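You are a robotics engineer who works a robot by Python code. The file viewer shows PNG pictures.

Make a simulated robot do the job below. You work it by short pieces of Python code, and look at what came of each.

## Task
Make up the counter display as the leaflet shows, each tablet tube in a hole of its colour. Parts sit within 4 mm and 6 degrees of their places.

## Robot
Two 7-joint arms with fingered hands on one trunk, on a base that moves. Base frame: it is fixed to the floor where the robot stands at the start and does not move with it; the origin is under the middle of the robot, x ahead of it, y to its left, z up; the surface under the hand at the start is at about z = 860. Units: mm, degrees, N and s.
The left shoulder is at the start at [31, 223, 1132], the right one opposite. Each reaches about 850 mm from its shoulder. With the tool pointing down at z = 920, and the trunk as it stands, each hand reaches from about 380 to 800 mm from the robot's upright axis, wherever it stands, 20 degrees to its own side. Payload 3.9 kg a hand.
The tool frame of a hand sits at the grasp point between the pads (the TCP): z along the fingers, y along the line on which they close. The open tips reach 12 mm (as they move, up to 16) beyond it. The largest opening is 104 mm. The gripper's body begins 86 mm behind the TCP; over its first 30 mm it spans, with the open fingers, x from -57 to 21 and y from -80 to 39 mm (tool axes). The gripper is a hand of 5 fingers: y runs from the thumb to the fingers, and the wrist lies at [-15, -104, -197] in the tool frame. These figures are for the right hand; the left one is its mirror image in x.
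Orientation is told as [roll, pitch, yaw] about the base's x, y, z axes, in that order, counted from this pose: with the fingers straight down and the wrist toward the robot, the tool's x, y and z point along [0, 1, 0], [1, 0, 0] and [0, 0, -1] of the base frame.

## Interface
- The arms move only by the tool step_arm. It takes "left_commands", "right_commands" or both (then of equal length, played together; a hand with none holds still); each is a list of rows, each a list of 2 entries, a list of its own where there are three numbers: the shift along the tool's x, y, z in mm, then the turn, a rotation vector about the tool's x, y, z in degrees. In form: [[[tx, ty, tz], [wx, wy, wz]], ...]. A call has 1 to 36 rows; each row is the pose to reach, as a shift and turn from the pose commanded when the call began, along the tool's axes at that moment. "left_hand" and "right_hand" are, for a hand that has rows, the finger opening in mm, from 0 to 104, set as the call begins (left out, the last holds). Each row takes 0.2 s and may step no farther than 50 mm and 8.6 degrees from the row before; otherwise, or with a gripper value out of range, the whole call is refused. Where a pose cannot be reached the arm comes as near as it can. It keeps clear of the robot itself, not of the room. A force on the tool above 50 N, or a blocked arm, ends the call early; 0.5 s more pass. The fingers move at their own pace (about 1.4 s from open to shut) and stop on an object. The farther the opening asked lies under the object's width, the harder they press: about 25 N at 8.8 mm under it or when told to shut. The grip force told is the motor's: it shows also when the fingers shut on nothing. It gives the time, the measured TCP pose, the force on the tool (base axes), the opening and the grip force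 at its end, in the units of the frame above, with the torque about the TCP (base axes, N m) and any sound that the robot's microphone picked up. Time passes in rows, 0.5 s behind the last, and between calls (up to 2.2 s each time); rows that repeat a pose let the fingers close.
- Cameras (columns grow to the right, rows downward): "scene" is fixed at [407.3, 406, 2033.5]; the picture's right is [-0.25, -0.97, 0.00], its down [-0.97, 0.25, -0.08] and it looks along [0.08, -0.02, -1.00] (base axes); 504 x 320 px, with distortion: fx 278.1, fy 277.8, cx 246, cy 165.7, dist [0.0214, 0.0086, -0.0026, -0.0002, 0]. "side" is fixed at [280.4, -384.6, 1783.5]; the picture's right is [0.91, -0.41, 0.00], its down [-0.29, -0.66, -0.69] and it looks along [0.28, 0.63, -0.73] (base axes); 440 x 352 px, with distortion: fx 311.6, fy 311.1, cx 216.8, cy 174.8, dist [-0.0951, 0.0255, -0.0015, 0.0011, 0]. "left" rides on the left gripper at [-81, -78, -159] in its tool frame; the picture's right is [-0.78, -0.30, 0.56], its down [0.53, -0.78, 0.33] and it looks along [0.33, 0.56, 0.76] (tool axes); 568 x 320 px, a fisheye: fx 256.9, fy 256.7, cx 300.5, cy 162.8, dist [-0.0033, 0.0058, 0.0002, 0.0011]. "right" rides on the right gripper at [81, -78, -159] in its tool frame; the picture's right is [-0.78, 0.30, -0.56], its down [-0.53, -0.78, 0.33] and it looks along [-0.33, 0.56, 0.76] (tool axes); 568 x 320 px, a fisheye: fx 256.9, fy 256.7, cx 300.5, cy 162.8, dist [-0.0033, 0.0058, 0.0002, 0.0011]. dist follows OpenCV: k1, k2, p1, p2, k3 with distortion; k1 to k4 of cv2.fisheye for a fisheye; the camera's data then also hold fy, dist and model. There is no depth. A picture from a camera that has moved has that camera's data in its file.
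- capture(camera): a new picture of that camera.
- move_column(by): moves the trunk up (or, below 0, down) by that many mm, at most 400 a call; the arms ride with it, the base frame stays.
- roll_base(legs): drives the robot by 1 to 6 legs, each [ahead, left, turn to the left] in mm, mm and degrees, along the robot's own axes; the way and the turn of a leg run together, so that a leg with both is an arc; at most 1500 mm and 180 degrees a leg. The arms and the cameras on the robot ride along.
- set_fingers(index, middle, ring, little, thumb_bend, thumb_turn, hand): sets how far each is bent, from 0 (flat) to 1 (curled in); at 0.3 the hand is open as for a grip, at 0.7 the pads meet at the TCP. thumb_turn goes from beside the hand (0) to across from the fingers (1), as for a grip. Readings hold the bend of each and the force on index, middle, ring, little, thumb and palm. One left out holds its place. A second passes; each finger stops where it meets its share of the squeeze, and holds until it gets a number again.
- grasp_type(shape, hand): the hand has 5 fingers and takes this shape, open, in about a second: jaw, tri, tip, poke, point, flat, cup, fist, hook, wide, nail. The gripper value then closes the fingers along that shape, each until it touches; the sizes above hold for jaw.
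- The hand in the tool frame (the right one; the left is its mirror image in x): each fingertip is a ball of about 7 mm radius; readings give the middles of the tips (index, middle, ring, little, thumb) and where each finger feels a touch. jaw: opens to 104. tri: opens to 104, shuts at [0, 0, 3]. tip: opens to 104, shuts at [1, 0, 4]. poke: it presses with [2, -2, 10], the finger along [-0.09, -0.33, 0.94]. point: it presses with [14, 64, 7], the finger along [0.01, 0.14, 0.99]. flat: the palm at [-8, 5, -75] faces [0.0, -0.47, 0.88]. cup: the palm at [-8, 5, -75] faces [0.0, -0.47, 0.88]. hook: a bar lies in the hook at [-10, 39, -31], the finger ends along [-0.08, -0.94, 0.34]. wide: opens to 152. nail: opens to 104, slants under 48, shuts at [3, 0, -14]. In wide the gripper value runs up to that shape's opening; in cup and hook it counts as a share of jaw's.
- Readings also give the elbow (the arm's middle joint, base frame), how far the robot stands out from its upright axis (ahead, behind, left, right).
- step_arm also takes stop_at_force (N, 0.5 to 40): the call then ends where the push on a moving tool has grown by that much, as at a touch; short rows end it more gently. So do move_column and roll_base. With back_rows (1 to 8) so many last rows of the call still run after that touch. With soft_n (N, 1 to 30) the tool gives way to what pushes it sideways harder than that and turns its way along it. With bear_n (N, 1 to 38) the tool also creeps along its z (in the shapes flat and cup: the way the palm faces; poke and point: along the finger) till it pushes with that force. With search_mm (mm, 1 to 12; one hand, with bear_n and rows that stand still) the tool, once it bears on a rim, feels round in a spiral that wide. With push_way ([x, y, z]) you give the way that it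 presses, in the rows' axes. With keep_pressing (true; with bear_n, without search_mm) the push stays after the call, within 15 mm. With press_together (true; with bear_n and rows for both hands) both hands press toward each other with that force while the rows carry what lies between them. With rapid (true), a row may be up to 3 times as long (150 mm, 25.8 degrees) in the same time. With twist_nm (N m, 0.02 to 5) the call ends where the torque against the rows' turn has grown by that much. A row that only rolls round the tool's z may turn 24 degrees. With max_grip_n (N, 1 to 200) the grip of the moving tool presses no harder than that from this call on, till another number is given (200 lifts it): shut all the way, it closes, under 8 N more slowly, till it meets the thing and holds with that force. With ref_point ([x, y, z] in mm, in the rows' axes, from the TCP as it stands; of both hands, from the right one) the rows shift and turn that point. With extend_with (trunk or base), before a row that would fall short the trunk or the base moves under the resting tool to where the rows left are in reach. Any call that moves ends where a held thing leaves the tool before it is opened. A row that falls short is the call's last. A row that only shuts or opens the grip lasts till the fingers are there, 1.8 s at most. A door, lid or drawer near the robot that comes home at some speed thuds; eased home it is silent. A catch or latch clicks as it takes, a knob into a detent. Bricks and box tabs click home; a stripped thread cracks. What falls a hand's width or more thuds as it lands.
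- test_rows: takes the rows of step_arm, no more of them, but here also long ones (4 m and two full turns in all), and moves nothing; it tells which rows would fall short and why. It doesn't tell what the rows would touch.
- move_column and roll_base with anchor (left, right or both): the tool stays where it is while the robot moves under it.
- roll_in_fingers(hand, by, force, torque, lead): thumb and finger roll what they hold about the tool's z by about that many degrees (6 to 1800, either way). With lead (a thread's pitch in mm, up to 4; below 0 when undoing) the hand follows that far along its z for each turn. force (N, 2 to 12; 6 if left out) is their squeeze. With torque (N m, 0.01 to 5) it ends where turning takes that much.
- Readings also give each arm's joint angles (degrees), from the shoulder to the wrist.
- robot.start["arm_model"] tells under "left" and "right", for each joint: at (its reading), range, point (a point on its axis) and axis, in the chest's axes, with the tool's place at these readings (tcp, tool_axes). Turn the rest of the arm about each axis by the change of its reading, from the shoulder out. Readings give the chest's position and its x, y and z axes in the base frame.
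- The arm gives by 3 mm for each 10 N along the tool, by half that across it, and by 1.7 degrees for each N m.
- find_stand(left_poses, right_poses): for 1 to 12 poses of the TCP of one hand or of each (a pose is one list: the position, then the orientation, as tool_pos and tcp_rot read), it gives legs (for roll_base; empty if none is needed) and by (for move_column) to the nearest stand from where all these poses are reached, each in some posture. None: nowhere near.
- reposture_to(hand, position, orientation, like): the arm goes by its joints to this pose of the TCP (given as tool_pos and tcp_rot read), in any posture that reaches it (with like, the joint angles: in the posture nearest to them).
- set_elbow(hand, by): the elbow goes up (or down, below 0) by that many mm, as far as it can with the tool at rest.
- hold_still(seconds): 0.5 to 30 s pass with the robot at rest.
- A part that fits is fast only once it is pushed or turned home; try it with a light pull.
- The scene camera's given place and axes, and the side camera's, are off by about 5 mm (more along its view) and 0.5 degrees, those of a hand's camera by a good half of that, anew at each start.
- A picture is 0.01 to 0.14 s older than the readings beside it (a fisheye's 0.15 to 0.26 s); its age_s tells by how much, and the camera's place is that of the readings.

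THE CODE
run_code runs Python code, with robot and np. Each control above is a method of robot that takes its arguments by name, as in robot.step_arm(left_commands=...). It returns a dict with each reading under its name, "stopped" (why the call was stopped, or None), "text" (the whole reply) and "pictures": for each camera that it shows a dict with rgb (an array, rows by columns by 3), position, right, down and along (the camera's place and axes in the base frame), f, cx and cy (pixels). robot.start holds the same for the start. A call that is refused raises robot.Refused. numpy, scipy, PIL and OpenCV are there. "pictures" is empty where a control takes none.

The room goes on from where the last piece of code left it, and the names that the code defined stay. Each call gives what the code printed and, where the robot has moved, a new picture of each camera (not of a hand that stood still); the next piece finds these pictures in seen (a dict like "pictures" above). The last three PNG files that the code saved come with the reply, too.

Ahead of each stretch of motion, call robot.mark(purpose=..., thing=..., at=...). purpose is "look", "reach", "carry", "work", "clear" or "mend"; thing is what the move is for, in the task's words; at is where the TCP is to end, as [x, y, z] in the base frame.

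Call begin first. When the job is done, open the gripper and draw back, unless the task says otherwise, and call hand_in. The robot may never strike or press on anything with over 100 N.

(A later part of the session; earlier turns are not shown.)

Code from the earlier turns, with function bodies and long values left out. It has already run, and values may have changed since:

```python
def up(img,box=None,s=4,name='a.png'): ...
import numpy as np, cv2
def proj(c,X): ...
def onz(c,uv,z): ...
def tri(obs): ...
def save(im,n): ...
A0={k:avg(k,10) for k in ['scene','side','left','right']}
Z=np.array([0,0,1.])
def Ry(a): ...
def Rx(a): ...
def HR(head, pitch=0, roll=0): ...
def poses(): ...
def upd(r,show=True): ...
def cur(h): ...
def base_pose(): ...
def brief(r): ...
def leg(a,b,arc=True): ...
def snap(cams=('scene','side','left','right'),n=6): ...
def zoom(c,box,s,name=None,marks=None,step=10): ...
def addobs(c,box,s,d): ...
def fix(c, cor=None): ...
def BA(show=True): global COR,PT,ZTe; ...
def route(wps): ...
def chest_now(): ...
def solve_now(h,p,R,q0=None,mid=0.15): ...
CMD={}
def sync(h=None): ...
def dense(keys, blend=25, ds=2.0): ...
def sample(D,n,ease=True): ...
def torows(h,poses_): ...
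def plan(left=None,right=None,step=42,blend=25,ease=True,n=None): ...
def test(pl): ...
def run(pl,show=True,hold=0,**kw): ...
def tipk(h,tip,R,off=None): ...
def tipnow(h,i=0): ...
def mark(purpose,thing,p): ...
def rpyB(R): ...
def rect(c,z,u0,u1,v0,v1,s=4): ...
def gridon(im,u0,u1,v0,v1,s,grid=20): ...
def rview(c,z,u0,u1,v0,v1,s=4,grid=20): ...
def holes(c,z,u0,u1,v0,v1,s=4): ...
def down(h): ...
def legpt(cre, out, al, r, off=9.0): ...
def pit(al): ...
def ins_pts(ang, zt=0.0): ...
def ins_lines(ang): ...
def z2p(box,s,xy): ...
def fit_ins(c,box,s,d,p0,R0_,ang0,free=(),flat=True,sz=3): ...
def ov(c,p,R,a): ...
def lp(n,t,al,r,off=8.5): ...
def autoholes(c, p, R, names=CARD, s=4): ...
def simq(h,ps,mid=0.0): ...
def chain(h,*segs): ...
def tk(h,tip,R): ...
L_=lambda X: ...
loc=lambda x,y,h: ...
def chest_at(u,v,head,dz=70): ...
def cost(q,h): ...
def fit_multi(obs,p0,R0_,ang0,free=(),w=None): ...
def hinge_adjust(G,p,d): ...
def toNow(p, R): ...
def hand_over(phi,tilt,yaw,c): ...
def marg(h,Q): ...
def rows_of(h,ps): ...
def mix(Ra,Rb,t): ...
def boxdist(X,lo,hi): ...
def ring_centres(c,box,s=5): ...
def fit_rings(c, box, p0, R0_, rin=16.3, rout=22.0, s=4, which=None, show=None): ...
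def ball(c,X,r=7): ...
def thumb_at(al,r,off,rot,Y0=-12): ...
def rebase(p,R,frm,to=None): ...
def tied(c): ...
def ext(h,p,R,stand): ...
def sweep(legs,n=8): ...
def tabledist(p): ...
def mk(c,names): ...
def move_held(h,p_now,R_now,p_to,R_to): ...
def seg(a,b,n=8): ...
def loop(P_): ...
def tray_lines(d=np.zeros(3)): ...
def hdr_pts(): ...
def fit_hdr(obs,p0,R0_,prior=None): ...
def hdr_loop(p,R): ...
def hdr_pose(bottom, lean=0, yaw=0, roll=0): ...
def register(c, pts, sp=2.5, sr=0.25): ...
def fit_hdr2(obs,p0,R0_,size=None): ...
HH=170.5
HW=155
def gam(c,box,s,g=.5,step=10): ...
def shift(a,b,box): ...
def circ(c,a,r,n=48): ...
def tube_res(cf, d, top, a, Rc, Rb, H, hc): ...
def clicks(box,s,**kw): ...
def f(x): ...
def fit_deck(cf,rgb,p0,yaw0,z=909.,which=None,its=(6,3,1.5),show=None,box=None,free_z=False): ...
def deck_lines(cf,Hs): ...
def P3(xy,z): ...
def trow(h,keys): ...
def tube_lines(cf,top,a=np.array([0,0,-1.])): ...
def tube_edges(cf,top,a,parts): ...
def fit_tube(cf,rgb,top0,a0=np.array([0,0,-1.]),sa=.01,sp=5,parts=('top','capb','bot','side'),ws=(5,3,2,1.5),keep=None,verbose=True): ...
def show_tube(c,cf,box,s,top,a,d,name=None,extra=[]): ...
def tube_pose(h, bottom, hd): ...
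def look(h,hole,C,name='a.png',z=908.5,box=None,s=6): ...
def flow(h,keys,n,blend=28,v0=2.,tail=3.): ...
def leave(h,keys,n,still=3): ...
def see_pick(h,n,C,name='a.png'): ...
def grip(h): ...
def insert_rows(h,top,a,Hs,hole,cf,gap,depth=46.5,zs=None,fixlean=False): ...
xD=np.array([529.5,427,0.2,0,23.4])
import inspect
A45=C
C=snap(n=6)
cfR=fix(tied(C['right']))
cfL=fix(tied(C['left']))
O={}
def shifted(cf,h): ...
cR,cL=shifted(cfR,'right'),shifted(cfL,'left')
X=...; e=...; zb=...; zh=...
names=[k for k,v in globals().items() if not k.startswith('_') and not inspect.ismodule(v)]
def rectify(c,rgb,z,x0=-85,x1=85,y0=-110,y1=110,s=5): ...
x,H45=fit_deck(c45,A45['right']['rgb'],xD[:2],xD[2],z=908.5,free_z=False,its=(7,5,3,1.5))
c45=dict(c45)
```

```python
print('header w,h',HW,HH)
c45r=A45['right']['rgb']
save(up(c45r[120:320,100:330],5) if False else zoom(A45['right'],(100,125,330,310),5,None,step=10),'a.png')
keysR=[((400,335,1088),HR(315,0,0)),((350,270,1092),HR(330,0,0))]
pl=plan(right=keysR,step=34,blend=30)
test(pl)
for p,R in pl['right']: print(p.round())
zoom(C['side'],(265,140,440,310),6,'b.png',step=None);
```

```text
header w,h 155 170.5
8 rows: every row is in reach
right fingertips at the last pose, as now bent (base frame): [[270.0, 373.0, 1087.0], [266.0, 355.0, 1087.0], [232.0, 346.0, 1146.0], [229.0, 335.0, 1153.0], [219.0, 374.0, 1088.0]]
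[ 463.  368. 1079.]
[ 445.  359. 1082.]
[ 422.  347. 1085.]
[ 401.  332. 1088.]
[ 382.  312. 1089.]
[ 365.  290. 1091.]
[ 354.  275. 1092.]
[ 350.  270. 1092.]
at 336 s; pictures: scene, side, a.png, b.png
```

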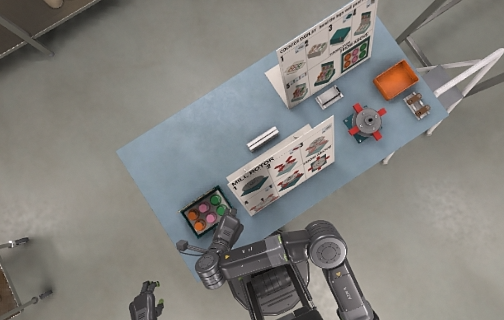

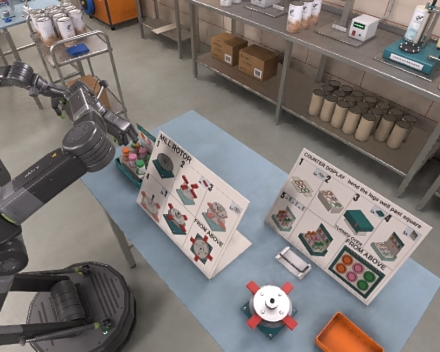

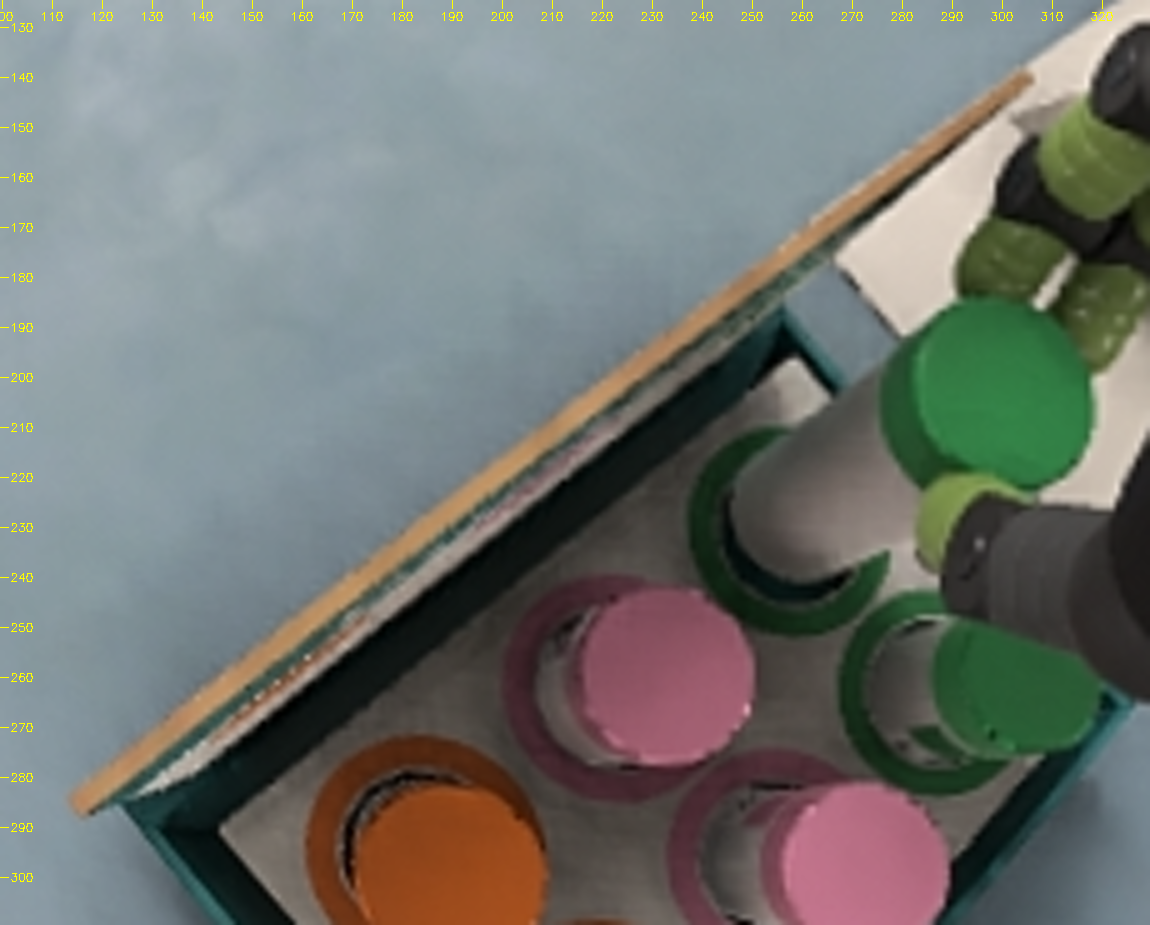

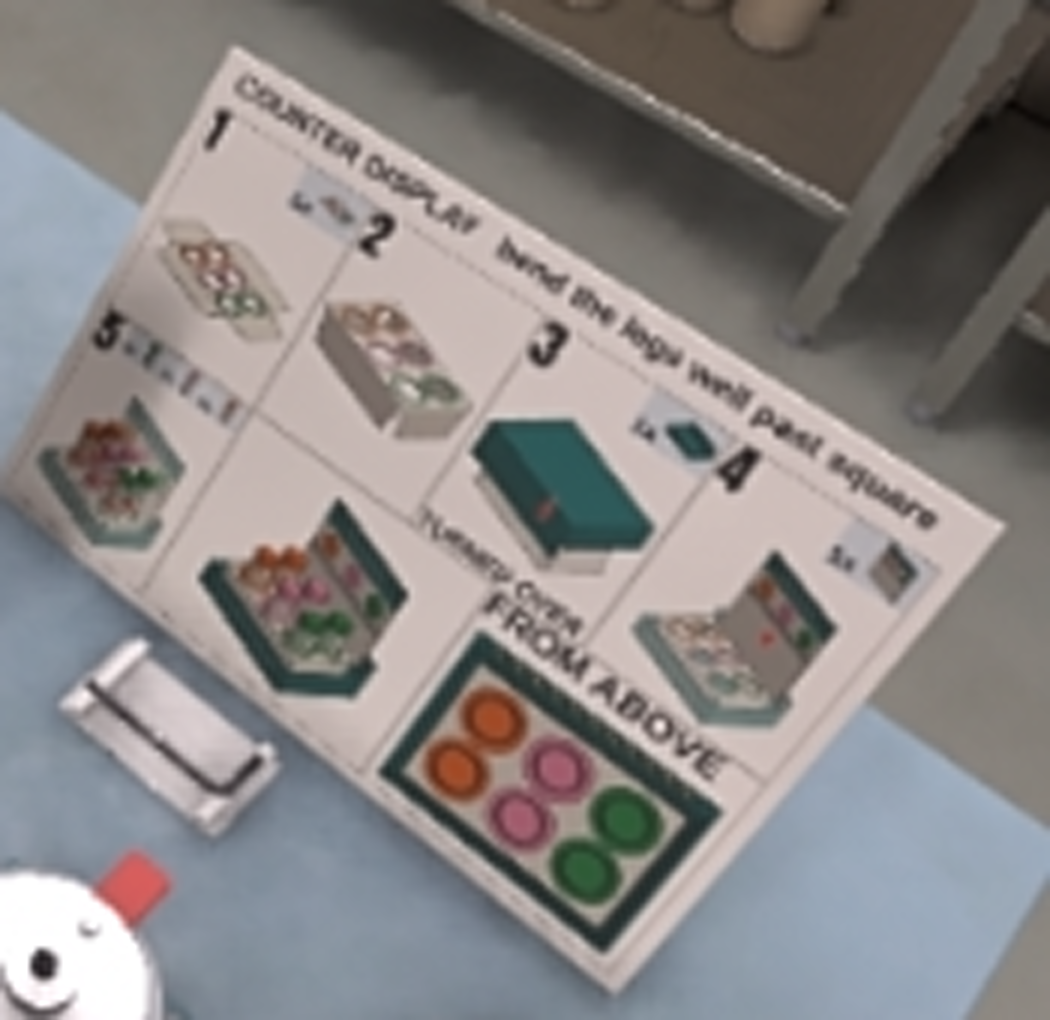

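```python
pl=plan(right=keysR,step=34,blend=30)
pl['left']=[CMD['left']]*len(pl['right'])
mark('clear','counter display',np.array([350,270,1092.]))
r=run(pl,right_hand=90,left_hand=90)
C=snap(n=6);A48=C
zoom(C['left'],(340,0,515,145),5,'a.png',step=None)
s0=A0['scene']['rgb'] if isinstance(A0['scene'],dict) else A0['scene']
save(np.concatenate([zoom(s0,(110,0,460,290),2,None,step=None),zoom(C['scene'],(110,0,460,290),2,None,step=None)],1),'b.png')
```

```text
t=338.5 stopped=None base=[  7.8 421.6 -10.2]
left p=[ 394.9  680.3 1080.7] hpr=[-10.2   0.    0.1] F=[-0.4  0.7  0.1] w=91.9 ff=[0.0, 0.0, 0.1, 0.1, 0.0, 0.1] q=[ 94.  91. -74. 140.  76. -78.  51.]
right p=[ 349.6  268.4 1090. ] hpr=[-30.2  -0.3  -0. ] F=[ 0.7 -0.1  0.4] w=89.5 ff=[0.1, 0.1, 0.0, 0.1, 0.0, 0.1] q=[ 120.   30. -100.  131.   80.  -96.  118.]
left joints allow a turn about the tool's z of: [220.0, -120.0]
right joints allow a turn about the tool's z of: [110.0, -270.0]
at 339 s; pictures: scene, right, left, side, a.png, b.png
```

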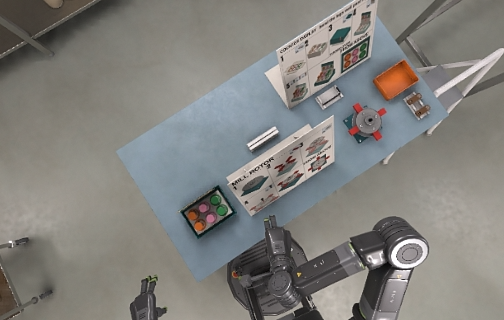

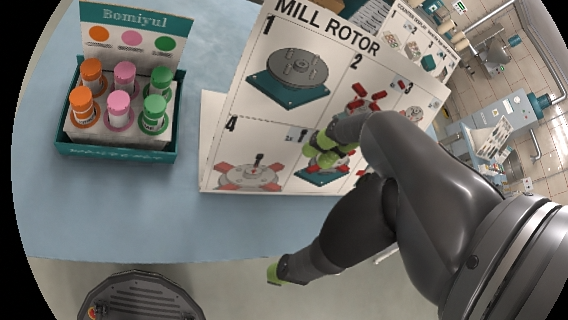

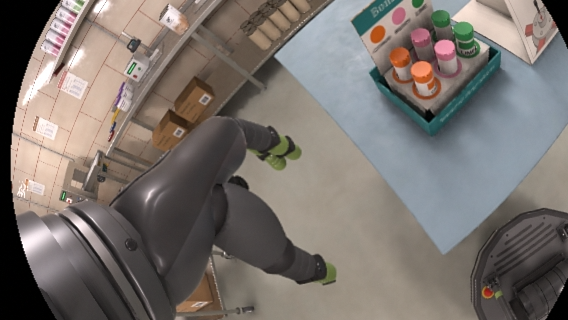

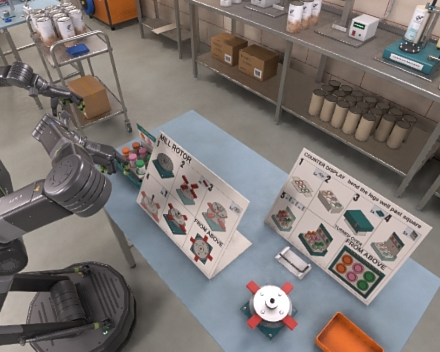

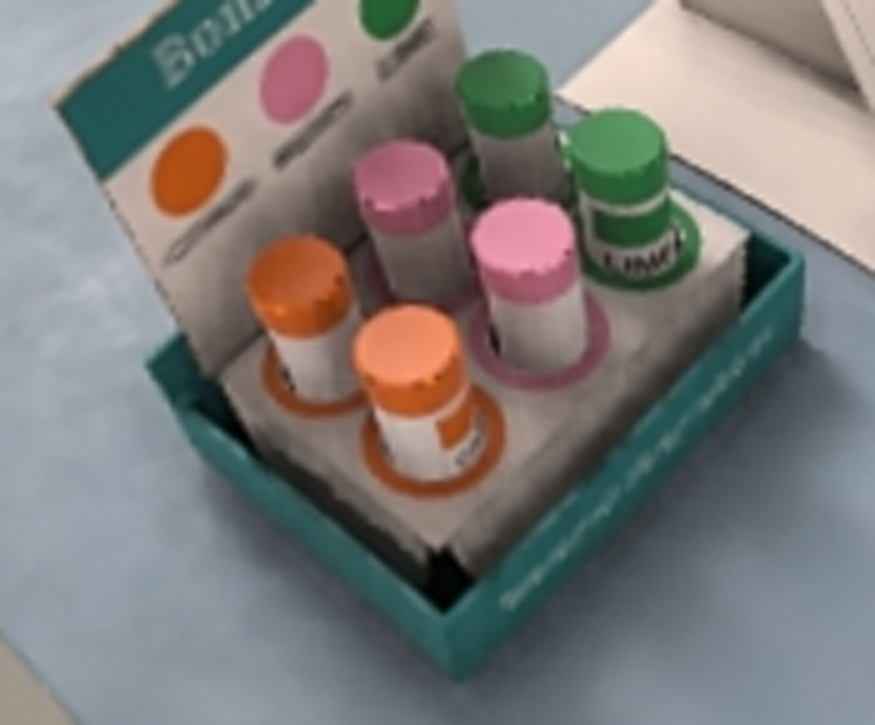

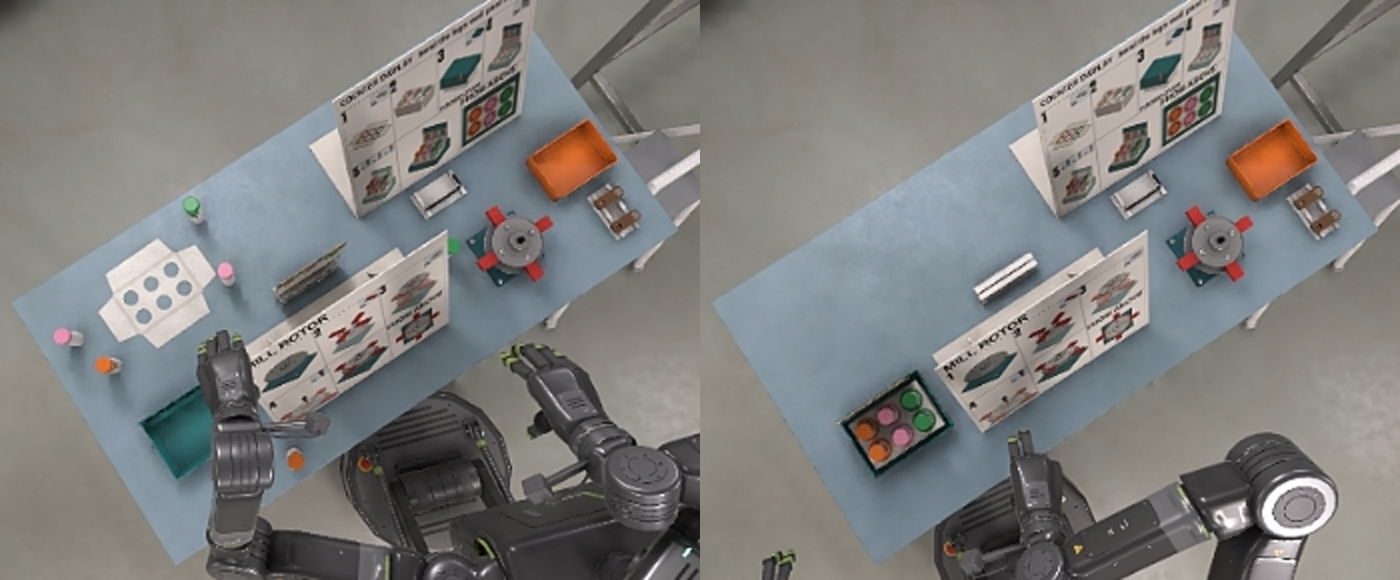

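Request:
hand_in()

```text
Handed in.
```

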